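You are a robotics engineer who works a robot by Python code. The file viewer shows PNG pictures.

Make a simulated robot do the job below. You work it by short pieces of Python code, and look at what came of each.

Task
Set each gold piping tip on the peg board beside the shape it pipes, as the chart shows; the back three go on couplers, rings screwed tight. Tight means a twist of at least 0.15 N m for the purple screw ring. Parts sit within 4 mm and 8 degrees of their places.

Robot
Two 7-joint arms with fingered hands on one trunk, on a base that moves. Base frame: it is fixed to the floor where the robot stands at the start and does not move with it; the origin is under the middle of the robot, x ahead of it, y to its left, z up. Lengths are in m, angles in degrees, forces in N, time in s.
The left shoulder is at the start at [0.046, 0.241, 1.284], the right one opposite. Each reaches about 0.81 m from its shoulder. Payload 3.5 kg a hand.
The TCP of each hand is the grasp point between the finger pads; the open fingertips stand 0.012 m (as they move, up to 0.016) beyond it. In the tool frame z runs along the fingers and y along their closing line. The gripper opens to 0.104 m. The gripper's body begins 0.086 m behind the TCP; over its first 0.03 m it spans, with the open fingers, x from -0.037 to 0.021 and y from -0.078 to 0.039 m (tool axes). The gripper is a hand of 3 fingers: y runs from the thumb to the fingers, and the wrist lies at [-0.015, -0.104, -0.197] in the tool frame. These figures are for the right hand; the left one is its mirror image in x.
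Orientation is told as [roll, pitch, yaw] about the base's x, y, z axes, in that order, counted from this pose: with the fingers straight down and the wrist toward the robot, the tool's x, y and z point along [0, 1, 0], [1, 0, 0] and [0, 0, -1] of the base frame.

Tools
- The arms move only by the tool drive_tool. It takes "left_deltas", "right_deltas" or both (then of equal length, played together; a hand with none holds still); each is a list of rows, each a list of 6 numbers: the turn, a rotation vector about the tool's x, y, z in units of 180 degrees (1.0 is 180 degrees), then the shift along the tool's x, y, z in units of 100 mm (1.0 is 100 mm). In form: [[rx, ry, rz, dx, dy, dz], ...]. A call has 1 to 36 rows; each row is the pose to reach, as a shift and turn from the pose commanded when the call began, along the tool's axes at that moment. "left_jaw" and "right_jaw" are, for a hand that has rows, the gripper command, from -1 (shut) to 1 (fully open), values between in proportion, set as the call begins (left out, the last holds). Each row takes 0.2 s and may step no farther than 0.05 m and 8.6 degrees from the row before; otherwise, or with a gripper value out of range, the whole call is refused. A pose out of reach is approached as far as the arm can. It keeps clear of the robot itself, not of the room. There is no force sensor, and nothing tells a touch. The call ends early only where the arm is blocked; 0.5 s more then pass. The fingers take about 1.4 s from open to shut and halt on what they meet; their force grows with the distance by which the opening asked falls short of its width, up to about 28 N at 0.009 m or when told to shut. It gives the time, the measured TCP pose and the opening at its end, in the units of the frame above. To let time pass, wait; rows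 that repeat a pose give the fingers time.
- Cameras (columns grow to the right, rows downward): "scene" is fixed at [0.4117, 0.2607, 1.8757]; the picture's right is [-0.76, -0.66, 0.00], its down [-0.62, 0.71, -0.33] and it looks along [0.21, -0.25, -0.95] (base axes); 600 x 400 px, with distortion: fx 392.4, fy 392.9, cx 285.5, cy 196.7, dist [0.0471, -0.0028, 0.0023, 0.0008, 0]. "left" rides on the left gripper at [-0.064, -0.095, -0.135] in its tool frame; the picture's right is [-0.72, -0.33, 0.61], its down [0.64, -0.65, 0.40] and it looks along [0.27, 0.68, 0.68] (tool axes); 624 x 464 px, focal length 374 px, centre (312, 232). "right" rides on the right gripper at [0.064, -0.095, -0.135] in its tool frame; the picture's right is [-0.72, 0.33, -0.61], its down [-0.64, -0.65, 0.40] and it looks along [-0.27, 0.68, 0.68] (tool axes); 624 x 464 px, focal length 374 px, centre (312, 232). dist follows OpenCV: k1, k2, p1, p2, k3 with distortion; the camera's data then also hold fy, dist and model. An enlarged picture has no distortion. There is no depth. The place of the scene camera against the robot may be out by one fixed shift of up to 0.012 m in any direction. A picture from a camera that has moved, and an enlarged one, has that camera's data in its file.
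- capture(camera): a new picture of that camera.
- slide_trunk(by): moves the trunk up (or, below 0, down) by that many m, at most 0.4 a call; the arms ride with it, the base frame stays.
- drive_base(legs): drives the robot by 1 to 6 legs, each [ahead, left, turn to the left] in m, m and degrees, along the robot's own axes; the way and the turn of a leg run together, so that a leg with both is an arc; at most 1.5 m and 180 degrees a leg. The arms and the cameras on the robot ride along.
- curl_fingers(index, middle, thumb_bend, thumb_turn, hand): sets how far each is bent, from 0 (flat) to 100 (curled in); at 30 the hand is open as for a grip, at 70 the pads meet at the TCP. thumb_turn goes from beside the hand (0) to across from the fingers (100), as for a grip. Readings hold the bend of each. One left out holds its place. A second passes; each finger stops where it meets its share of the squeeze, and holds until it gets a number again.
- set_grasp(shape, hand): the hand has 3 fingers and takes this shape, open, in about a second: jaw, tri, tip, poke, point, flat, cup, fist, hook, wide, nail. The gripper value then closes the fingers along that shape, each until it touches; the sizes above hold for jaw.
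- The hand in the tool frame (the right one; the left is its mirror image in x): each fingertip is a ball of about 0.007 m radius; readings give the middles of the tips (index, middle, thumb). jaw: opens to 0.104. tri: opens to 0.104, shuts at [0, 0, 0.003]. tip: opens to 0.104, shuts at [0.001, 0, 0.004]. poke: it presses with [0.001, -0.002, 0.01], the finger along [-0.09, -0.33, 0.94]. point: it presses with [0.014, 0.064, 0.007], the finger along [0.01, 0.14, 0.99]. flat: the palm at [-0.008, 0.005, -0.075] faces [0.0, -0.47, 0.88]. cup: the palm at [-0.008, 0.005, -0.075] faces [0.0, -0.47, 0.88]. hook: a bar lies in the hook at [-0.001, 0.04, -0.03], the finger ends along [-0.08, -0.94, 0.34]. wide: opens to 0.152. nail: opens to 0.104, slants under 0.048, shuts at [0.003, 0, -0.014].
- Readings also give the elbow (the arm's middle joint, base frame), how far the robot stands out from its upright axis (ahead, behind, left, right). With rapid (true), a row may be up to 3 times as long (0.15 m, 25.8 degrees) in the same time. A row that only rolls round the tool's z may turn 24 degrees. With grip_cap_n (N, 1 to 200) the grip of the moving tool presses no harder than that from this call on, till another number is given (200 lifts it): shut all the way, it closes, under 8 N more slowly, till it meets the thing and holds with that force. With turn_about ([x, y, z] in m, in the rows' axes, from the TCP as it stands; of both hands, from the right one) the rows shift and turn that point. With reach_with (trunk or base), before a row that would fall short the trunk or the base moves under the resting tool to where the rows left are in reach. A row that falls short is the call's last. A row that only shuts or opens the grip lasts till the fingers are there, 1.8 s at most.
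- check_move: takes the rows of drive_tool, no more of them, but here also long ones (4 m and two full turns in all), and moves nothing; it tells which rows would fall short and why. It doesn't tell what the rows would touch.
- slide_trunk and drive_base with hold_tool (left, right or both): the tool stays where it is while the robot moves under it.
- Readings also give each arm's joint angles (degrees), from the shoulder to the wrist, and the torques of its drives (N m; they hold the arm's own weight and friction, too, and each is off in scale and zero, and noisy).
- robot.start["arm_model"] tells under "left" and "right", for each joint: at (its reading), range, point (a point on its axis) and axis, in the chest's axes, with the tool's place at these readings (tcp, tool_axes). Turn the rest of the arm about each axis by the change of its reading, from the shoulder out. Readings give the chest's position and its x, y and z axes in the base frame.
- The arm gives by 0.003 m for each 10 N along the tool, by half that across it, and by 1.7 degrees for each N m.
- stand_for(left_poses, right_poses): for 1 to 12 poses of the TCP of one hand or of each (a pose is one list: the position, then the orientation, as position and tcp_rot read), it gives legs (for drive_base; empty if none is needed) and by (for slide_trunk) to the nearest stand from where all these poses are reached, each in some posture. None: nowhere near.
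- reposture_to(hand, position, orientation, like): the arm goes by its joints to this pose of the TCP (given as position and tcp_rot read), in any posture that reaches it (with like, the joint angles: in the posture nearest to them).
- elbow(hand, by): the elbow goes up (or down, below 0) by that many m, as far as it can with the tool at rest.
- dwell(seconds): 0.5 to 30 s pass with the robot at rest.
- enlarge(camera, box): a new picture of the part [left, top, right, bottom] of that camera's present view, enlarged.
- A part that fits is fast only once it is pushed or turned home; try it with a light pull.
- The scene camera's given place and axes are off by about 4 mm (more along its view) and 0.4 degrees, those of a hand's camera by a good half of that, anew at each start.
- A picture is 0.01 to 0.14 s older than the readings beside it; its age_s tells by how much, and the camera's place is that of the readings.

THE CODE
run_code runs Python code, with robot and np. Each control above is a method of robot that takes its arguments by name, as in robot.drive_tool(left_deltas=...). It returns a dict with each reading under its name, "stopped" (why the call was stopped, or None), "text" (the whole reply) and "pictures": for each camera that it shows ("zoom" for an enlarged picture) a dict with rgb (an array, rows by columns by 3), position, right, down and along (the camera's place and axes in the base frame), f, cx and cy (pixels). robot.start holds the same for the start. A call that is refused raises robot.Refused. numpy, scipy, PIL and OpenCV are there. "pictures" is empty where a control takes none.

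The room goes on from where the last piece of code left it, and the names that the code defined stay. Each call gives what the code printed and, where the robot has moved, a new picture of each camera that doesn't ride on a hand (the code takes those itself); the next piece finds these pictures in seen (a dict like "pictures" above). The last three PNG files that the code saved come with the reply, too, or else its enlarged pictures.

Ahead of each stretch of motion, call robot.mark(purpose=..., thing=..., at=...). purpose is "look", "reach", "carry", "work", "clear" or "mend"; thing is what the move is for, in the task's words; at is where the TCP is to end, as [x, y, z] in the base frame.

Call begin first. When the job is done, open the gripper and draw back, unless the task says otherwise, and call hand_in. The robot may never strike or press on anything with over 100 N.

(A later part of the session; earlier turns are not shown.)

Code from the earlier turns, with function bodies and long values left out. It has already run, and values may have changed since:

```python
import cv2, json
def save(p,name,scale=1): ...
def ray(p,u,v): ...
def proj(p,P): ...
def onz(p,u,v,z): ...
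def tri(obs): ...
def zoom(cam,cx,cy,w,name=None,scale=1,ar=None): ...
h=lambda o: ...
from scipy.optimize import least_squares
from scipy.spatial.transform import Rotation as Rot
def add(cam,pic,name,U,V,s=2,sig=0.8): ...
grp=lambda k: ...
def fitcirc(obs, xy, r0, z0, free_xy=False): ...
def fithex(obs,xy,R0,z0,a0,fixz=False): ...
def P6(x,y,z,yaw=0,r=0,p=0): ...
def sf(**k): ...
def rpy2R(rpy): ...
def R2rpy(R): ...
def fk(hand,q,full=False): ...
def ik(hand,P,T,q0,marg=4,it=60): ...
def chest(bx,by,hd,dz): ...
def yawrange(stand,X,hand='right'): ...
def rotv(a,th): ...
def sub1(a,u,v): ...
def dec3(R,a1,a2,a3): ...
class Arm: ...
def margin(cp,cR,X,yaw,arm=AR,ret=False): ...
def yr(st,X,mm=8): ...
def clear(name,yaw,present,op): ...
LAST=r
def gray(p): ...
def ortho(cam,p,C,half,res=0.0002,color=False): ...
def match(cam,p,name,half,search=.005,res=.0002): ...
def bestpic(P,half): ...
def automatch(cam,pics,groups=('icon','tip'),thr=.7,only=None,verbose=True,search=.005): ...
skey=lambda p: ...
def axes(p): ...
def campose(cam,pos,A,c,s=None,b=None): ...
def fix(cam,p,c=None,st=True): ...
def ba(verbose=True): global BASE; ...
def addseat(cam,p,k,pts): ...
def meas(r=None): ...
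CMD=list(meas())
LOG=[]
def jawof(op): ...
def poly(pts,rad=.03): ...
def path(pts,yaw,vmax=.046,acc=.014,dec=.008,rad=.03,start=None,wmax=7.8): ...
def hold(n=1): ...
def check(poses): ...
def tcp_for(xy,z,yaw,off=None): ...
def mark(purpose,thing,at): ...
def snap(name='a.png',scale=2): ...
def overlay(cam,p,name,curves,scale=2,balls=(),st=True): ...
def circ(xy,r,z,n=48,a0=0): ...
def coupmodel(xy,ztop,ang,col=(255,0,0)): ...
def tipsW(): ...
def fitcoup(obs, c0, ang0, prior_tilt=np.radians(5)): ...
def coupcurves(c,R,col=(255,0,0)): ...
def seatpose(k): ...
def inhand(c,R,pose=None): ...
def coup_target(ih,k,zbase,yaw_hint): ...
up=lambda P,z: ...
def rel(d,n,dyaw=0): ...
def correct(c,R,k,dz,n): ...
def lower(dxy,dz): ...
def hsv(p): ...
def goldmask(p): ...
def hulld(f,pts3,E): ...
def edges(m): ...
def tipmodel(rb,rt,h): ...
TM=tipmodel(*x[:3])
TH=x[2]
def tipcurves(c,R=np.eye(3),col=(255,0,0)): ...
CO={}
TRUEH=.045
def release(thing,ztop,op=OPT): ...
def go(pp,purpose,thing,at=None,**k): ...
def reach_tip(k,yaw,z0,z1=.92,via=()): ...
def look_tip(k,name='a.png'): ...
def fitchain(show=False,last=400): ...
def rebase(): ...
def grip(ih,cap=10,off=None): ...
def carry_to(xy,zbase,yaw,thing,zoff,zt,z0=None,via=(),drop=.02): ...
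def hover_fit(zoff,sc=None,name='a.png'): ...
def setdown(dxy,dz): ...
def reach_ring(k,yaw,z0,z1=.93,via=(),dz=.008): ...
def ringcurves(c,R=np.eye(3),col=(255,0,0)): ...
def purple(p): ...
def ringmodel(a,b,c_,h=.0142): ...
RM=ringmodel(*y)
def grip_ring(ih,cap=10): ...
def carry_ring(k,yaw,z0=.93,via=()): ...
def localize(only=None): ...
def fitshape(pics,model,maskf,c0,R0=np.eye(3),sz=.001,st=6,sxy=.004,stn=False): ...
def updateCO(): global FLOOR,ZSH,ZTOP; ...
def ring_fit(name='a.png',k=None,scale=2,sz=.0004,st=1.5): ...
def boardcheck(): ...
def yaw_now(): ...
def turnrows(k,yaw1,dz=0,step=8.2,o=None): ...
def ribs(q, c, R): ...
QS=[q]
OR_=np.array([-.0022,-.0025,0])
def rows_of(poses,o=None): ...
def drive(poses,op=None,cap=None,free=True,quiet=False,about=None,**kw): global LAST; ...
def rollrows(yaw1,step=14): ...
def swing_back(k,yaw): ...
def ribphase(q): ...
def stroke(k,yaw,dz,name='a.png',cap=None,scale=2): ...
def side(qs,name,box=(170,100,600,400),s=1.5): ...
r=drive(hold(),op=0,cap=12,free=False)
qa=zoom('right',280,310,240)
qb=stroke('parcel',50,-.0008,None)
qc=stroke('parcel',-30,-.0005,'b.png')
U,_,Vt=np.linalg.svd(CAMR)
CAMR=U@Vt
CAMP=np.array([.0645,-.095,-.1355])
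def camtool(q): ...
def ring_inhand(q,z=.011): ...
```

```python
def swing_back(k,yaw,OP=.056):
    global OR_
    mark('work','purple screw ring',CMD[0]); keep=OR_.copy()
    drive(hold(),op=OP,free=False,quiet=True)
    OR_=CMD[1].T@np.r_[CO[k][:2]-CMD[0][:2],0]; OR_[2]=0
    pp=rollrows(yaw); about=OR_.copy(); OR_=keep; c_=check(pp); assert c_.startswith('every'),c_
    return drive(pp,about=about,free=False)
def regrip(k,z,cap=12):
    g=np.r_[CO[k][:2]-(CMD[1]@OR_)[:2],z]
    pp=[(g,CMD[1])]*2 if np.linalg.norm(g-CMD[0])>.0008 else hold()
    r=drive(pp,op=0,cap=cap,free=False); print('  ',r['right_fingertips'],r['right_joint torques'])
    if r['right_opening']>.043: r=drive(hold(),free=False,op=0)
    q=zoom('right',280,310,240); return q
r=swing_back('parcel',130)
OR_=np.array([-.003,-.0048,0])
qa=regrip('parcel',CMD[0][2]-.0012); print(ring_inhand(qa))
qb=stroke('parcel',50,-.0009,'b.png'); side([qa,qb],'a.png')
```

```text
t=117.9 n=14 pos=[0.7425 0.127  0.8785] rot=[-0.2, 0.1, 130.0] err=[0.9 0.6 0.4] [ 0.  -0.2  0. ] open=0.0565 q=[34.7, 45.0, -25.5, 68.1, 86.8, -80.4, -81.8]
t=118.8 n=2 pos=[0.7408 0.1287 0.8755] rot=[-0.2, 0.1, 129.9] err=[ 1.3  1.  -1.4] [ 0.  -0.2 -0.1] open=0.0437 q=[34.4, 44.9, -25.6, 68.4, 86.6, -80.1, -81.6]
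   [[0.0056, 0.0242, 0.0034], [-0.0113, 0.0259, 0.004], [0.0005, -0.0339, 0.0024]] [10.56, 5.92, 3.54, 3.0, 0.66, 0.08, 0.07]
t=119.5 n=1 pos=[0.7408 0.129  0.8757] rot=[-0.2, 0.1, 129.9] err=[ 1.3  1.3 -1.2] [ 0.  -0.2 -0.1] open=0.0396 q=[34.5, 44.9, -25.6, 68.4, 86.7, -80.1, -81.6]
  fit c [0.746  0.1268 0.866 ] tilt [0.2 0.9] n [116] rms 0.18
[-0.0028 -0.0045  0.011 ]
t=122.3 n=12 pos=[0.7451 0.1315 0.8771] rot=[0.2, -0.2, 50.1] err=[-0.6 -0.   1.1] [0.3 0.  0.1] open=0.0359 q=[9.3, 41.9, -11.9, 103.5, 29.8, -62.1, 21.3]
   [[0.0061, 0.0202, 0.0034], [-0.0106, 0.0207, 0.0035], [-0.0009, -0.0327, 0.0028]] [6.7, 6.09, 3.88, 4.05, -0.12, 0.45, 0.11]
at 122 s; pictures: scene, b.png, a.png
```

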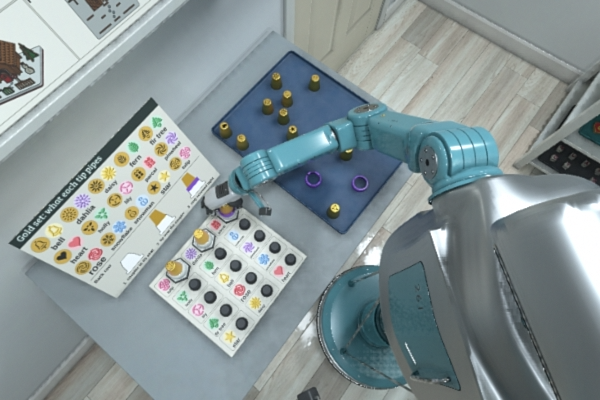

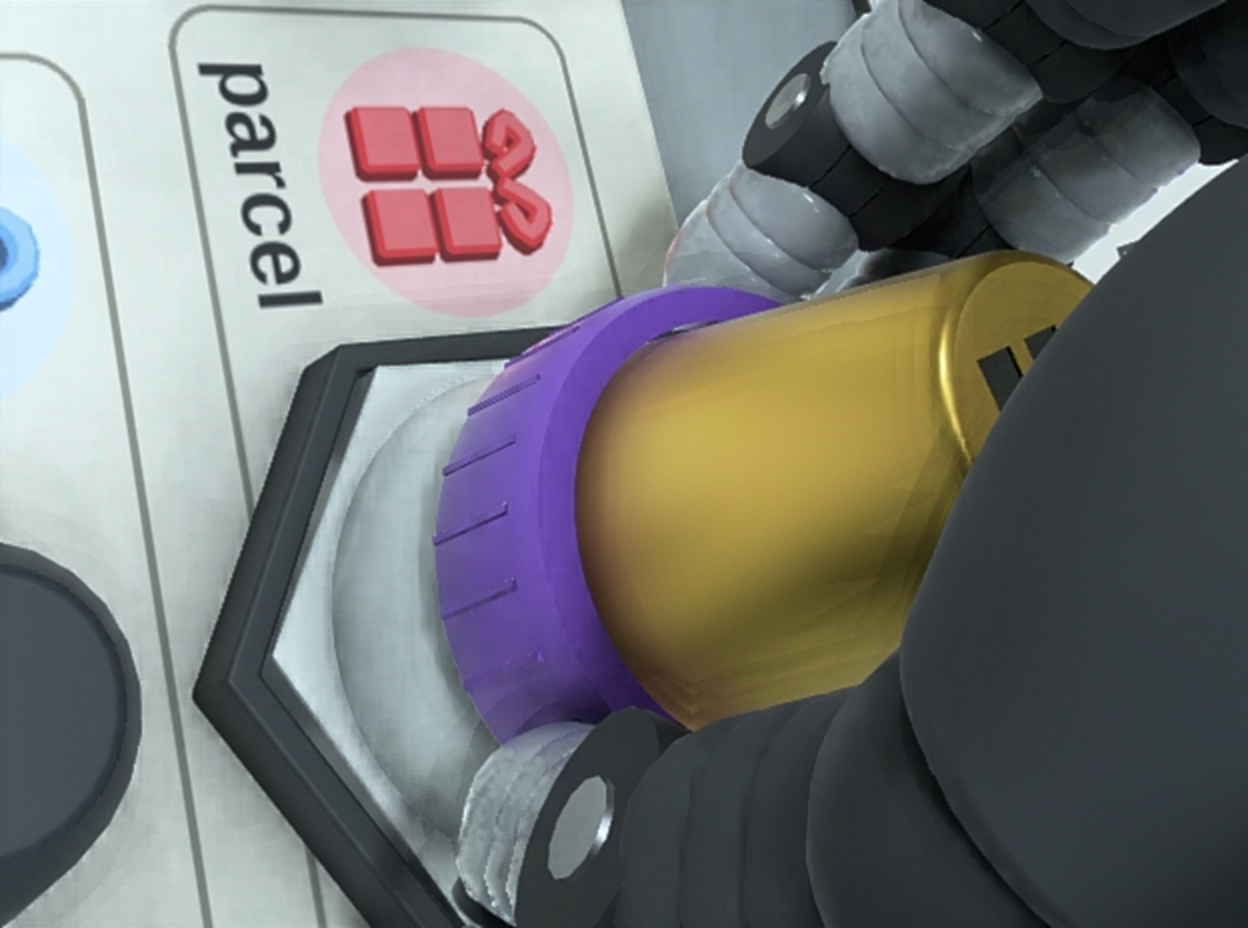

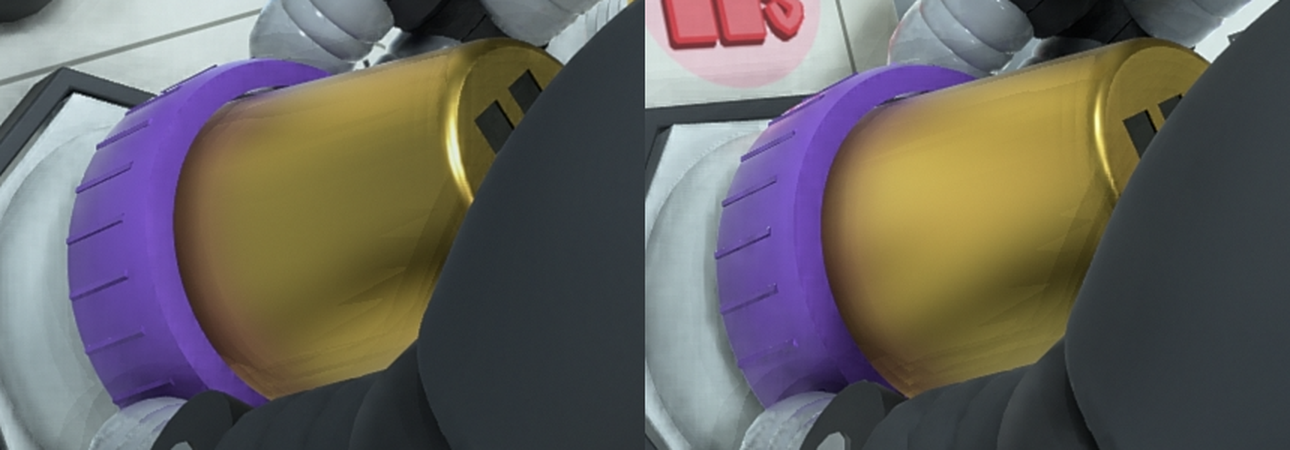

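```python
import io,contextlib
def ribinfo(q,N=None):
    P,T=camtool(q)
    with contextlib.redirect_stdout(io.StringIO()):
        c,R=fitshape([('right',q)],RM,purple,P+T@np.array([-.002,-.004,.011]),sz=.0003,st=.7)
    yaw=R2rpy(T)[2]; a=np.radians(yaw+np.arange(70,175,.25)); z=np.linspace(.002,.0115,24)
    X=np.stack([.0229*np.cos(a)[None]+0*z[:,None],.0229*np.sin(a)[None]+0*z[:,None],z[:,None]+0*a[None]],-1).reshape(-1,3)@R.T+c
    uv=proj(fix('right',q,st=False),X).reshape(len(z),len(a),2).astype(np.float32)-.5
    im=cv2.remap(gray(q),uv[...,0],uv[...,1],cv2.INTER_LINEAR)
    e=np.abs(im-cv2.medianBlur(im.astype(np.uint8),15)).mean(0); w=np.hanning(len(e)); e=(e-e.mean())*w
    sp={n:(e*np.exp(-1j*n*(a-np.radians(yaw)))).sum() for n in range(16,33)}
    n=N or max(sp,key=lambda n:abs(sp[n])); ph=(-np.degrees(np.angle(sp[n]))/n)%(360/n)
    return dict(yaw=round(yaw,1),n=n,rel=round(ph,1),base=round((ph+yaw)%(360/n),1),amp=round(abs(sp[n]),0)),im
ims=[]
for q in QS[:-1]+[qa,qb]:
    i,im=ribinfo(q); print(i); ims.append(im)
save(np.clip(np.concatenate(ims,0)*1.6,0,255).astype(np.uint8),'a.png',2.5)
for l in LOG[-16:]: print(l[2]['t'],l[2]['right_tcp_rot'],l[2]['right_opening'],l[2]['right_joint torques'])
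```

```text
{'yaw': np.float64(129.8), 'n': 24, 'rel': np.float64(0.6), 'base': np.float64(10.4), 'amp': np.float64(346.0)}
{'yaw': np.float64(50.0), 'n': 24, 'rel': np.float64(0.8), 'base': np.float64(5.8), 'amp': np.float64(283.0)}
{'yaw': np.float64(-29.9), 'n': 24, 'rel': np.float64(0.2), 'base': np.float64(0.3), 'amp': np.float64(312.0)}
{'yaw': np.float64(130.0), 'n': 24, 'rel': np.float64(5.9), 'base': np.float64(0.9), 'amp': np.float64(411.0)}
{'yaw': np.float64(50.1), 'n': 24, 'rel': np.float64(7.7), 'base': np.float64(12.8), 'amp': np.float64(338.0)}
{'yaw': np.float64(-29.8), 'n': 24, 'rel': np.float64(7.1), 'base': np.float64(7.3), 'amp': np.float64(322.0)}
{'yaw': np.float64(129.9), 'n': 24, 'rel': np.float64(12.8), 'base': np.float64(7.7), 'amp': np.float64(333.0)}
{'yaw': np.float64(50.0), 'n': 24, 'rel': np.float64(0.6), 'base': np.float64(5.6), 'amp': np.float64(301.0)}
89.4 [-0.1, -0.2, 104.9] 0.037 [1.05, 12.64, 2.92, 2.28, 0.52, -0.28, 0.08]
93.0 [-0.1, 0.1, 129.8] 0.0376 [9.78, 7.1, 3.98, 3.34, 0.66, 0.18, 0.08]
94.7 [0.0, 0.1, 129.8] 0.0371 [9.75, 6.12, 3.32, 3.21, 0.63, 0.16, 0.05]
95.9 [-0.1, 0.1, 129.8] 0.0366 [9.32, 6.07, 3.21, 2.66, 0.53, -0.02, 0.03]
99.0 [-0.1, 0.0, 50.1] 0.0375 [5.67, 5.79, 3.31, 3.39, -0.19, 0.24, -0.06]
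101.7 [0.3, -0.3, -29.9] 0.0367 [7.39, 1.0, 0.62, 3.44, -0.17, -0.5, -0.02]
103.0 [0.1, -0.1, -29.9] 0.0569 [9.98, 1.49, 0.31, 4.84, -0.44, 0.27, 0.06]
106.2 [-0.3, -0.2, 130.1] 0.0571 [10.36, 6.03, 3.56, 2.67, 0.68, -0.04, 0.02]
107.5 [-0.3, -0.2, 130.0] 0.0384 [9.88, 7.45, 3.55, 2.45, 0.3, 0.0, 0.05]
110.2 [0.1, -0.5, 50.0] 0.0346 [5.11, 6.36, 3.22, 3.48, -0.14, -0.26, 0.05]
112.9 [0.1, -0.1, -29.9] 0.0343 [8.64, 0.33, 0.28, 4.25, 0.09, -0.15, 0.03]
114.4 [0.1, -0.1, -29.9] 0.0572 [9.82, 1.77, 0.64, 4.57, -0.45, 0.24, 0.06]
117.9 [-0.2, 0.1, 130.0] 0.0565 [10.58, 6.84, 3.45, 3.21, 0.57, -0.01, 0.1]
118.8 [-0.2, 0.1, 129.9] 0.0437 [10.56, 5.92, 3.54, 3.0, 0.66, 0.08, 0.07]
119.5 [-0.2, 0.1, 129.9] 0.0396 [10.0, 6.64, 3.78, 2.62, 0.65, 0.04, 0.03]
122.3 [0.2, -0.2, 50.1] 0.0359 [6.7, 6.09, 3.88, 4.05, -0.12, 0.45, 0.11]
at 122 s; pictures: a.png
```

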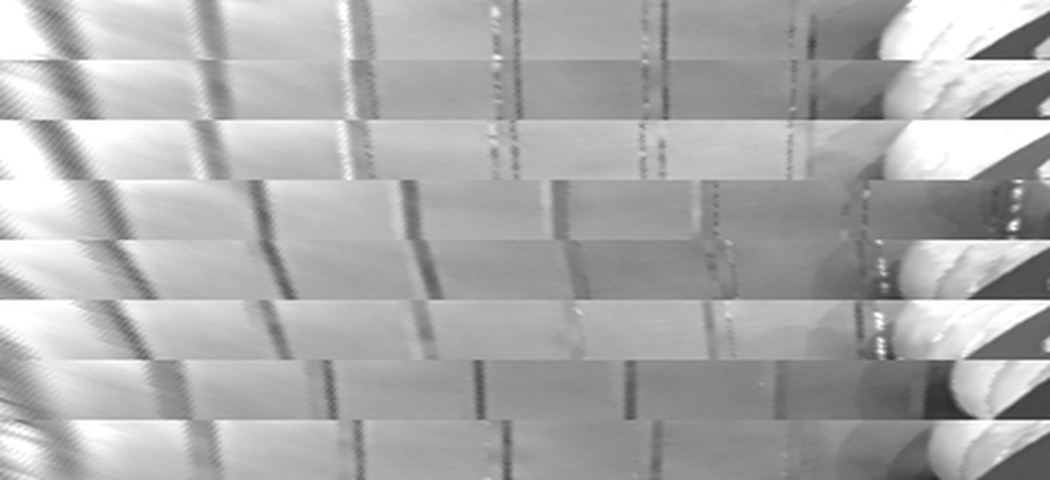

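```python
qc=stroke('parcel',27.5,-.0001,'b.png'); print(ribinfo(qc,24)[0]); side([qb,qc],'a.png')
```

```text
t=123.7 n=5 pos=[0.7466 0.1322 0.8769] rot=[0.3, -0.3, 27.7] err=[-1.2  1.4  1. ] [ 0.4 -0.1  0.2] open=0.0348 q=[10.0, 32.6, -10.3, 105.7, 10.0, -74.6, 41.2]
   [[0.0061, 0.0202, 0.0034], [-0.0106, 0.0207, 0.0035], [-0.0007, -0.0325, 0.0033]] [6.63, 4.86, 2.22, 3.72, 0.25, 0.12, 0.04]
{'yaw': np.float64(27.6), 'n': 24, 'rel': np.float64(1.0), 'base': np.float64(13.6), 'amp': np.float64(322.0)}
at 124 s; pictures: scene, b.png, a.png
```

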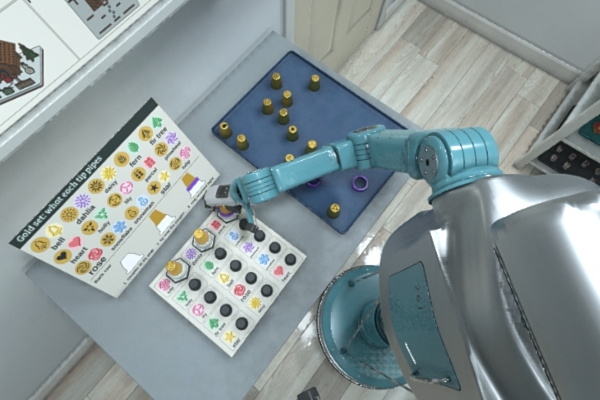

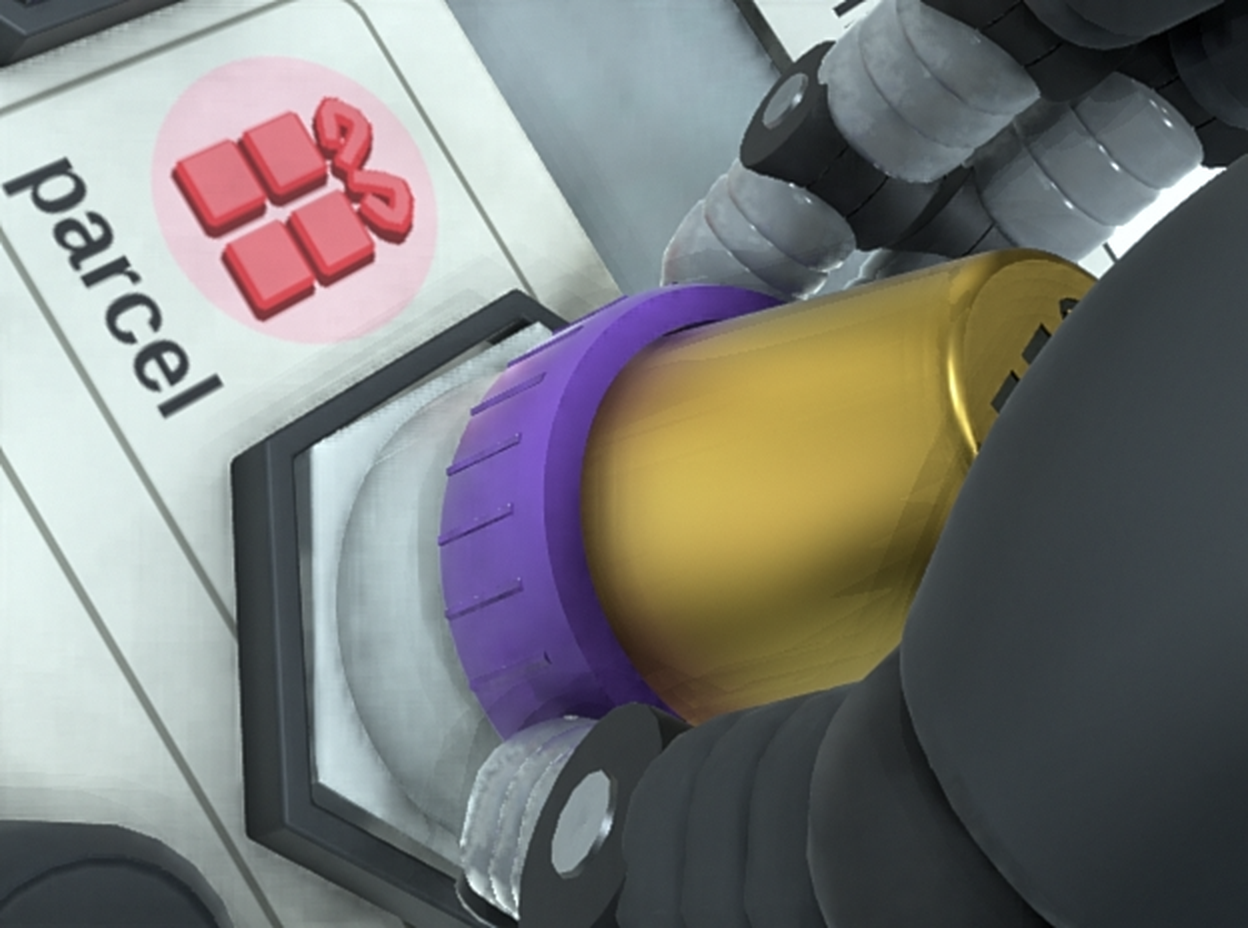

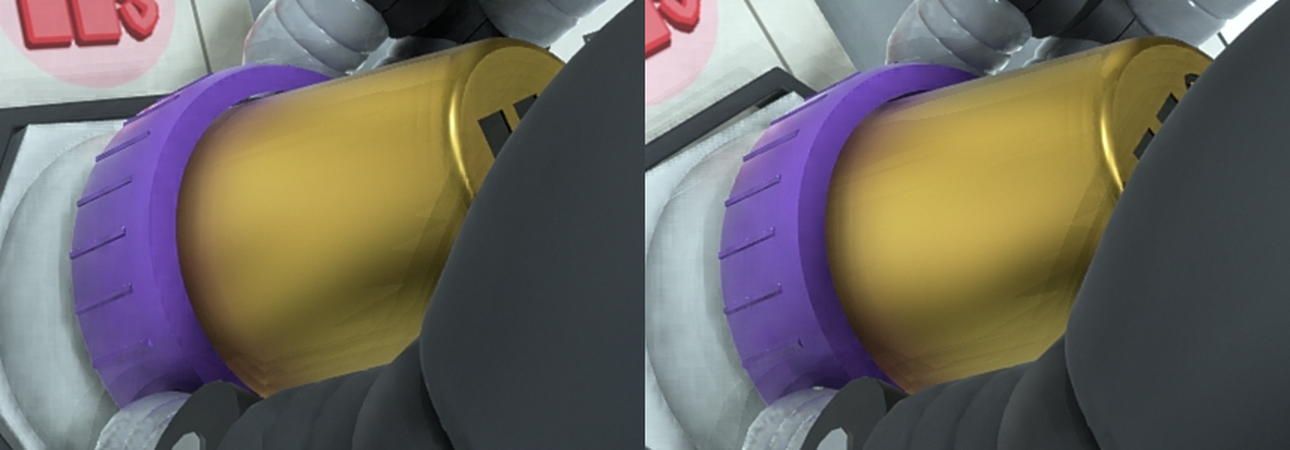

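```python
def depth(q,name=None):
    P,T=camtool(q); f=fix('right',q,st=False); Eg,Ep=edges(goldmask(q)),edges(purple(q))
    c0=P+T@np.array([-.0028,-.0042,.011]); x=np.r_[0,0,0,0,0,.008]
    def pose(x):
        R=Rot.from_rotvec([x[3],x[4],0]).as_matrix(); c=c0+x[:3]; return c,R,c+R[:,2]*x[5]
    k=.165/f['f']
    for gate in (.004,.002,.001,.0006):
        c,R,ct=pose(x)
        Sp=Ep[np.abs(hulld(f,RM@R.T+c,Ep)+.5)*k<gate]; Eg2=Eg[(Eg[:,0]>380)&(Eg[:,1]<165)&(Eg[:,1]<165-(Eg[:,0]-520)*1.0)]; Sg=Eg2[np.abs(hulld(f,TM@R.T+ct-[0,0,TH-TRUEH],Eg2)+.5)*k<gate]
        def res(x):
            c,R,ct=pose(x)
            return np.r_[(hulld(f,RM@R.T+c,Sp)+.5)*k/.0003,(hulld(f,TM@R.T+ct-[0,0,TH-TRUEH],Sg)+.5)*k/.0003,x[2]/.0005,x[3:5]/np.radians(.4)]
        x=least_squares(res,x,x_scale=[1e-3]*3+[.03]*2+[1e-3],loss='soft_l1').x
    c,R,ct=pose(x)
    if name: overlay('right',q,name,ringcurves(c,R)+tipcurves(ct-[0,0,TH-TRUEH],R,(0,255,0)),st=False)
    return round(x[5]*1e3,2),np.degrees(x[3:5]).round(1)
for q in QS: print(round(R2rpy(camtool(q)[1])[2]),depth(q))
depth(qc,'a.png'); g2=zoom('scene',228,213,100,'b.png',2)
```

```text
130 (np.float64(3.6), array([ 0.3, -0.5]))
50 (np.float64(4.47), array([0.1, 0. ]))
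-30 (np.float64(5.12), array([-0. , -0.2]))
130 (np.float64(4.96), array([ 0.3, -0.3]))
50 (np.float64(5.88), array([2.2, 0. ]))
-30 (np.float64(6.98), array([ 0. , -1.9]))
50 (np.float64(7.24), array([-0.5, -1. ]))
28 (np.float64(7.51), array([-0.4, -0.4]))
at 124 s; pictures: a.png, b.png
```

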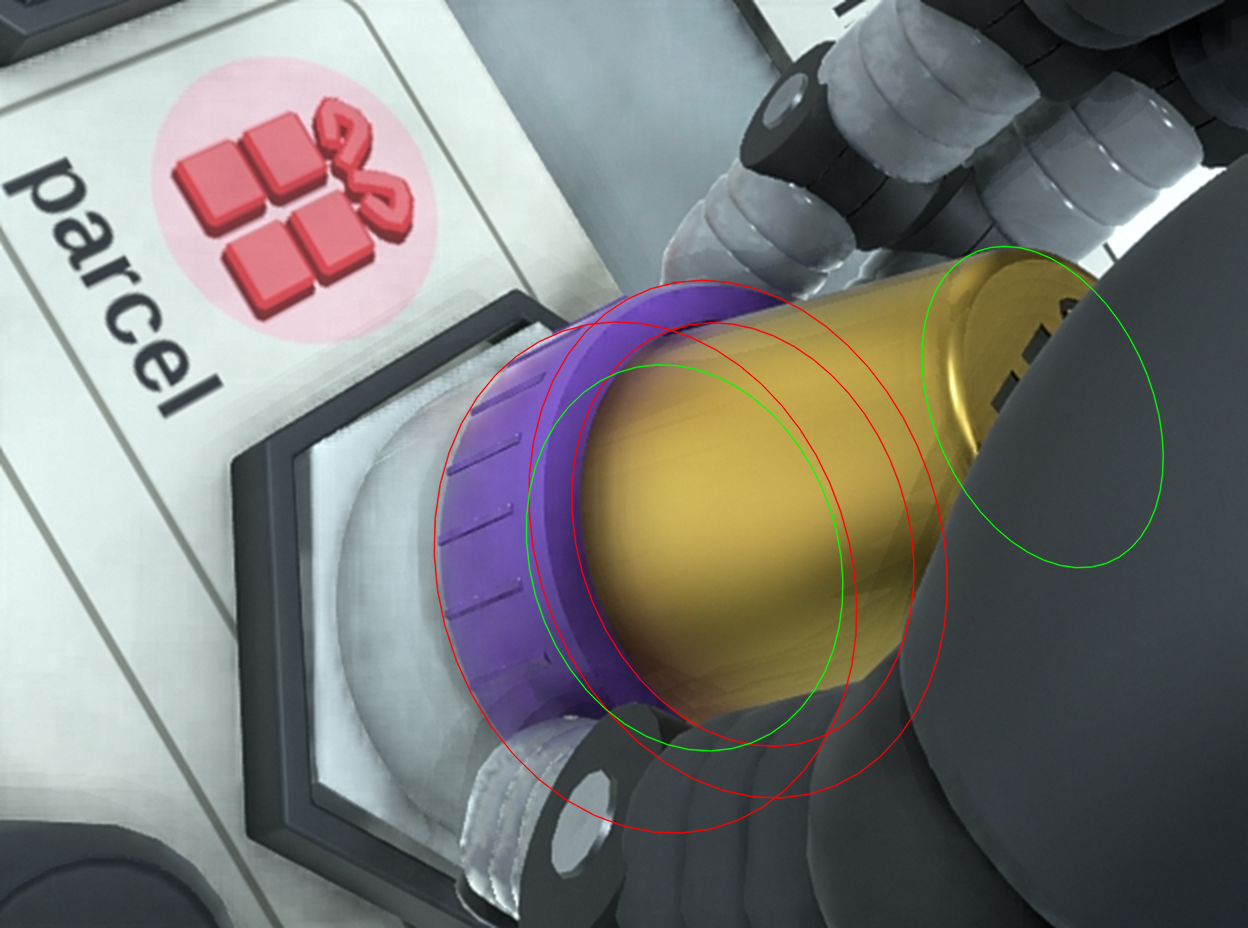

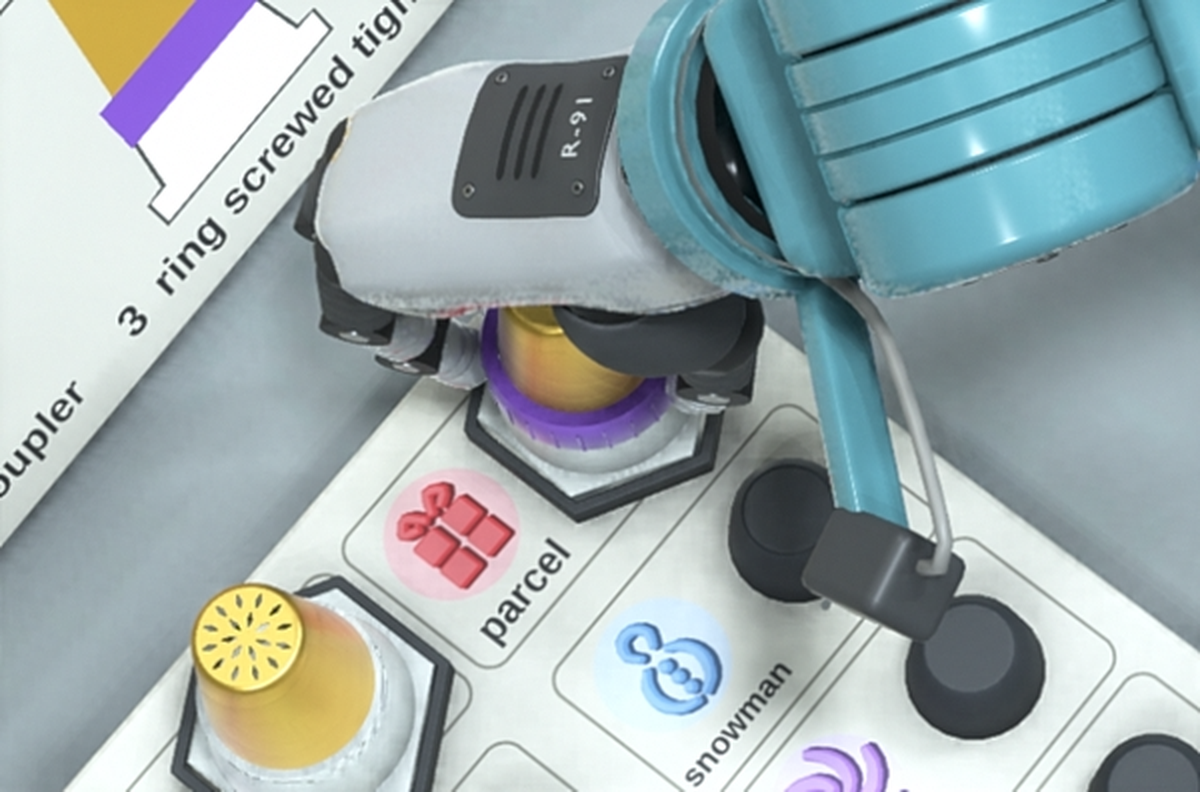

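```python
qd=stroke('parcel',-25,-.0004,'b.png'); print(ribinfo(qd,24)[0],depth(qd))
```

```text
t=125.6 n=8 pos=[0.7506 0.126  0.8758] rot=[0.2, -0.2, -24.7] err=[ 0.1 -0.6  0.3] [ 0.1 -0.3  0.3] open=0.0357 q=[21.1, 13.1, -8.7, 93.9, -22.2, -101.9, 75.4]
   [[0.0061, 0.0202, 0.0034], [-0.0106, 0.0207, 0.0035], [-0.0001, -0.0331, 0.0035]] [9.36, 1.5, 0.79, 4.51, -0.3, 0.04, 0.07]
{'yaw': np.float64(-24.9), 'n': 24, 'rel': np.float64(0.1), 'base': np.float64(5.2), 'amp': np.float64(292.0)} (np.float64(8.22), array([-0.6, -0.1]))
at 126 s; pictures: scene, b.png
```

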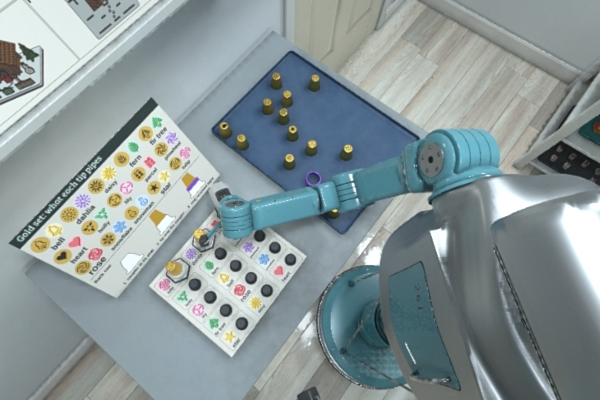

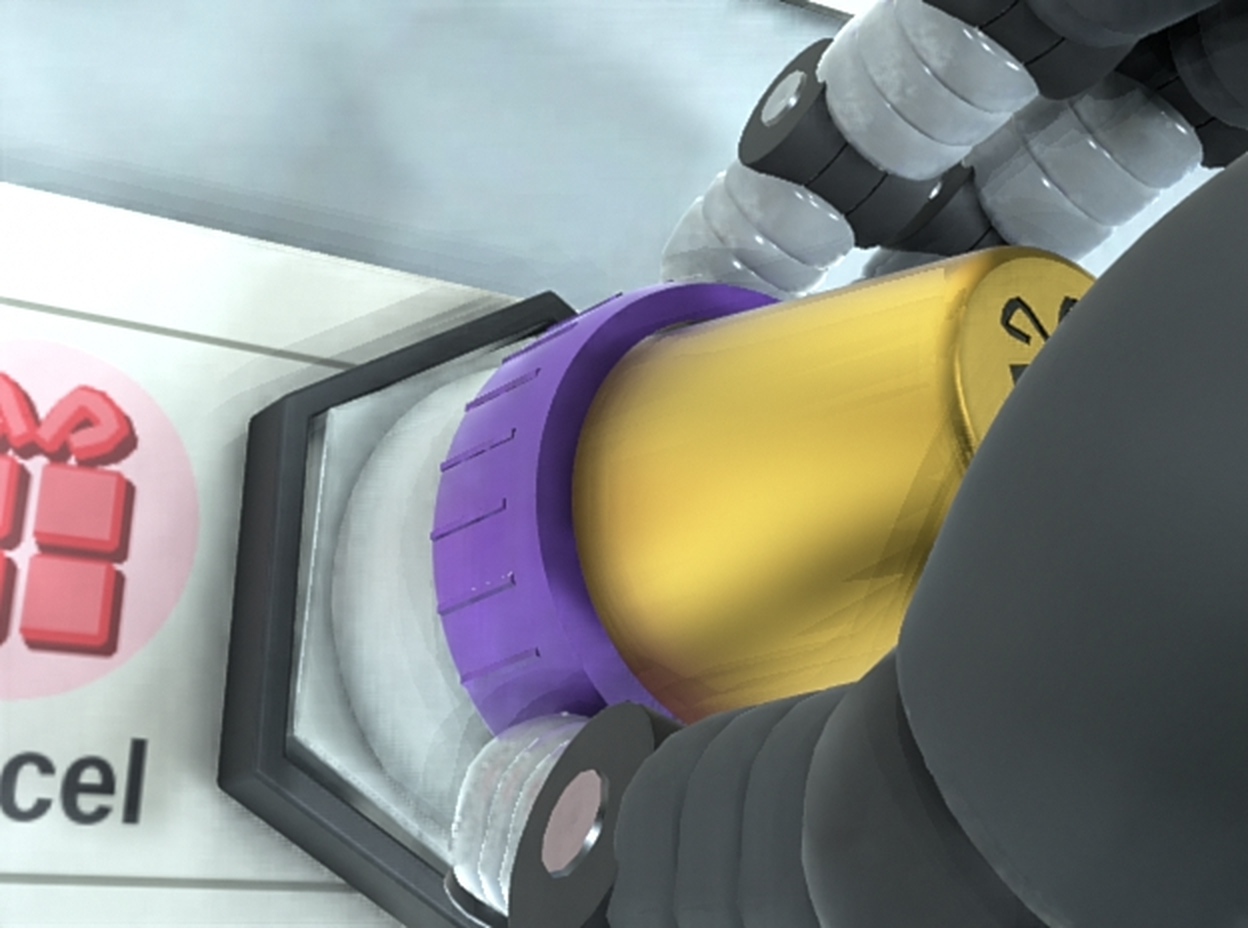

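```python
def screw_until(k,yaws,q0,pitch=.0034):
    prev=ribinfo(q0,24)[0]; print('   start',prev,depth(q0))
    for y in yaws:
        q=stroke(k,y,-pitch*abs(y-yaw_now())/360,'b.png'); i=ribinfo(q,24)[0]; sl=(i['rel']-prev['rel']+5)%15-5
        print('   ',i,depth(q),'slip',round(sl,1)); prev=i
        if abs(sl)>3.5: return True,q
    return False,q
r=swing_back('parcel',130)
qa=regrip('parcel',CMD[0][2]); print(ring_inhand(qa))
done,qb=screw_until('parcel',[77.5,25,-27.5],qa); side([qa,qb],'a.png')
```

```text
t=130.0 n=14 pos=[0.7395 0.1282 0.8767] rot=[-0.2, -0.3, 129.8] err=[0.  0.5 1.2] [ 0.4  0.  -0.2] open=0.0564 q=[34.9, 45.5, -27.2, 68.1, 88.2, -79.2, -81.8]
t=131.5 n=1 pos=[0.7399 0.1278 0.8764] rot=[-0.2, -0.2, 130.2] err=[0.4 0.1 0.9] [ 0.3 -0.   0.2] open=0.0363 q=[35.1, 45.4, -27.3, 67.9, 88.1, -79.5, -82.1]
   [[0.0058, 0.0203, 0.0036], [-0.011, 0.0205, 0.0038], [0.0002, -0.0331, 0.0028]] [10.19, 6.95, 3.76, 2.68, 0.63, 0.1, 0.02]
  fit c [0.7454 0.1261 0.8659] tilt [0.2 0.7] n [110] rms 0.18
[-0.0038 -0.005   0.011 ]
   start {'yaw': np.float64(130.1), 'n': 24, 'rel': np.float64(11.8), 'base': np.float64(6.9), 'amp': np.float64(351.0)} (np.float64(7.97), array([0.5, 0. ]))
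t=133.6 n=8 pos=[0.7429 0.131  0.8754] rot=[-0.2, 0.0, 77.6] err=[-0.1 -0.3  0.4] [-0.  -0.2  0.1] open=0.0351 q=[14.6, 51.0, -19.0, 95.2, 59.3, -52.5, -13.4]
   [[0.0058, 0.0203, 0.0036], [-0.011, 0.0205, 0.0038], [-0.0015, -0.0326, 0.003]] [6.86, 7.88, 3.98, 2.41, 0.21, 0.19, 0.05]
    {'yaw': np.float64(77.6), 'n': 24, 'rel': np.float64(14.3), 'base': np.float64(1.9), 'amp': np.float64(310.0)} (np.float64(7.96), array([ 0.6, -1.2])) slip 2.5
t=135.7 n=8 pos=[0.7458 0.1343 0.877 ] rot=[0.4, -0.4, 25.5] err=[-2.2  3.6  2.5] [ 0.5 -0.2  0.5] open=0.0342 q=[10.7, 33.0, -12.0, 105.8, 8.9, -75.7, 44.9]
   [[0.0061, 0.015, 0.0028], [-0.0112, 0.0222, 0.0039], [0.0018, -0.0297, 0.0032]] [4.67, 8.5, 4.69, 1.08, -1.62, -1.41, -0.07]
    {'yaw': np.float64(25.5), 'n': 24, 'rel': np.float64(12.9), 'base': np.float64(8.3), 'amp': np.float64(187.0)} (np.float64(8.0), array([0.7, 0.2])) slip -1.4
t=137.8 n=8 pos=[0.7568 0.1295 0.8827] rot=[1.0, -0.8, -27.4] err=[6.3 3.1 8.7] [ 0.5 -1.2  0.1] open=0.0233 q=[22.8, 13.7, -9.8, 92.7, -22.2, -103.4, 78.3]
   [[0.0057, 0.0039, 0.0012], [-0.0099, 0.019, 0.0021], [0.0013, -0.0181, 0.0012]] [-0.95, -1.53, -0.57, -1.09, 1.71, -3.13, -0.34]
Traceback (most recent call last):
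  File "code80", line 11, in <module>
    done,qb=screw_until('parcel',[77.5,25,-27.5],qa); side([qa,qb],'a.png')
            ~~~~~~~~~~~^^^^^^^^^^^^^^^^^^^^^^^^^^^^^
  File "code80", line 6, in screw_until
    print('   ',i,depth(q),'slip',round(sl,1)); prev=i
                  ~~~~~^^^
  File "code78", line 3, in depth
    P,T=camtool(q); f=fix('right',q,st=False); Eg,Ep=edges(goldmask(q)),edges(purple(q))
                                                     ~~~~~^^^^^^^^^^^^^
  File "code49", line 12, in edges
    E=np.concatenate([c[:,0] for c in cs if len(c)>60]).astype(float)+.5
      ~~~~~~~~~~~~~~^^^^^^^^^^^^^^^^^^^^^^^^^^^^^^^^^^^
ValueError: need at least one array to concatenate
at 138 s; pictures: scene, b.png
```

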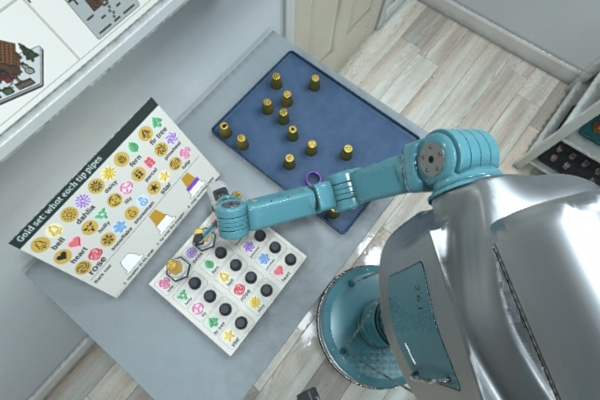

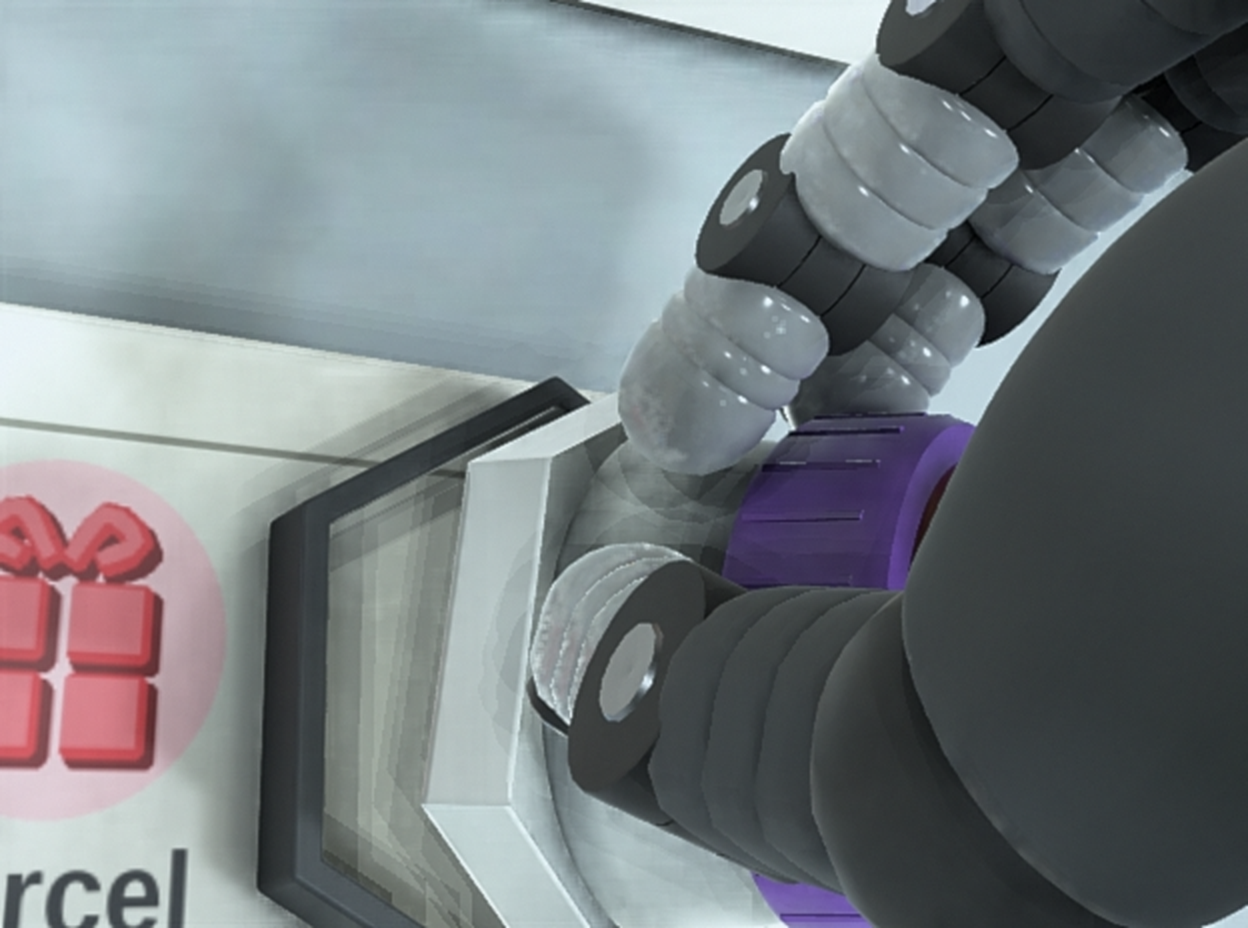

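```python
m0=snap('a.png',2); m1=zoom('scene',228,210,100,'b.png',2); side(QS[-3:-1],'c.png',box=(60,60,624,464),s=1.1)
boardcheck(); print(LAST['text'])
```

```text
board bell(1.7,-1.6) dahlia(2.0,-3.0) daisy(1.5,-0.2) fern(1.9,-2.3) heart(0.4,-0.4) pinwheel(0.4,-1.7) snowflake(0.4,-1.0) holly(2.9,-2.1) lily(2.8,-1.4) fir(2.8,-0.7) rose(1.7,-1.0)
t: 137.8
left_position: [0.3595, 0.4237, 1.1318]
left_tcp_rot: [0.0, 0.0, 51.1]
left_opening: 0.1035
left_shape: jaw
left_bend: [30.0, 30.0, 30.0, 97.0]
left_fingertips: [[-0.0063, 0.0582, 0.0032], [0.0108, 0.0586, 0.0047], [-0.0001, -0.0593, 0.0028]]
left_joint angles: [64.7, 27.8, -46.6, 124.1, 40.2, -115.1, 61.3]
left_joint torques: [11.92, -0.08, 4.29, 1.39, -0.42, 0.4, -0.02]
left_elbow: [0.0778, 0.4482, 1.1676]
right_position: [0.7568, 0.1295, 0.8827]
right_tcp_rot: [1.0, -0.8, -27.4]
right_opening: 0.0233
right_shape: jaw
right_bend: [72.0, 61.0, 58.0, 100.0]
right_fingertips: [[0.0057, 0.0039, 0.0012], [-0.0099, 0.019, 0.0021], [0.0013, -0.0181, 0.0012]]
right_joint angles: [22.8, 13.7, -9.8, 92.7, -22.2, -103.4, 78.3]
right_joint torques: [-0.95, -1.53, -0.57, -1.09, 1.71, -3.13, -0.34]
right_elbow: [0.5159, -0.0741, 1.0158]
right joints allow a turn about the tool's z of: [110.0, -220.0]
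trunk travel left (down, up): [-0.38, 0.374]
robot x, y, heading: [0.1749, -0.0087, 50.9]
stands out: [0.532, 0.24, 0.435, 0.426]
chest position: [0.1899, 0.0106, 1.286]
chest axes: [[0.6272, 0.7755, -0.0726], [-0.7775, 0.6289, -0.0001], [0.0455, 0.0565, 0.9974]]
at 138 s; pictures: a.png, b.png, c.png
```

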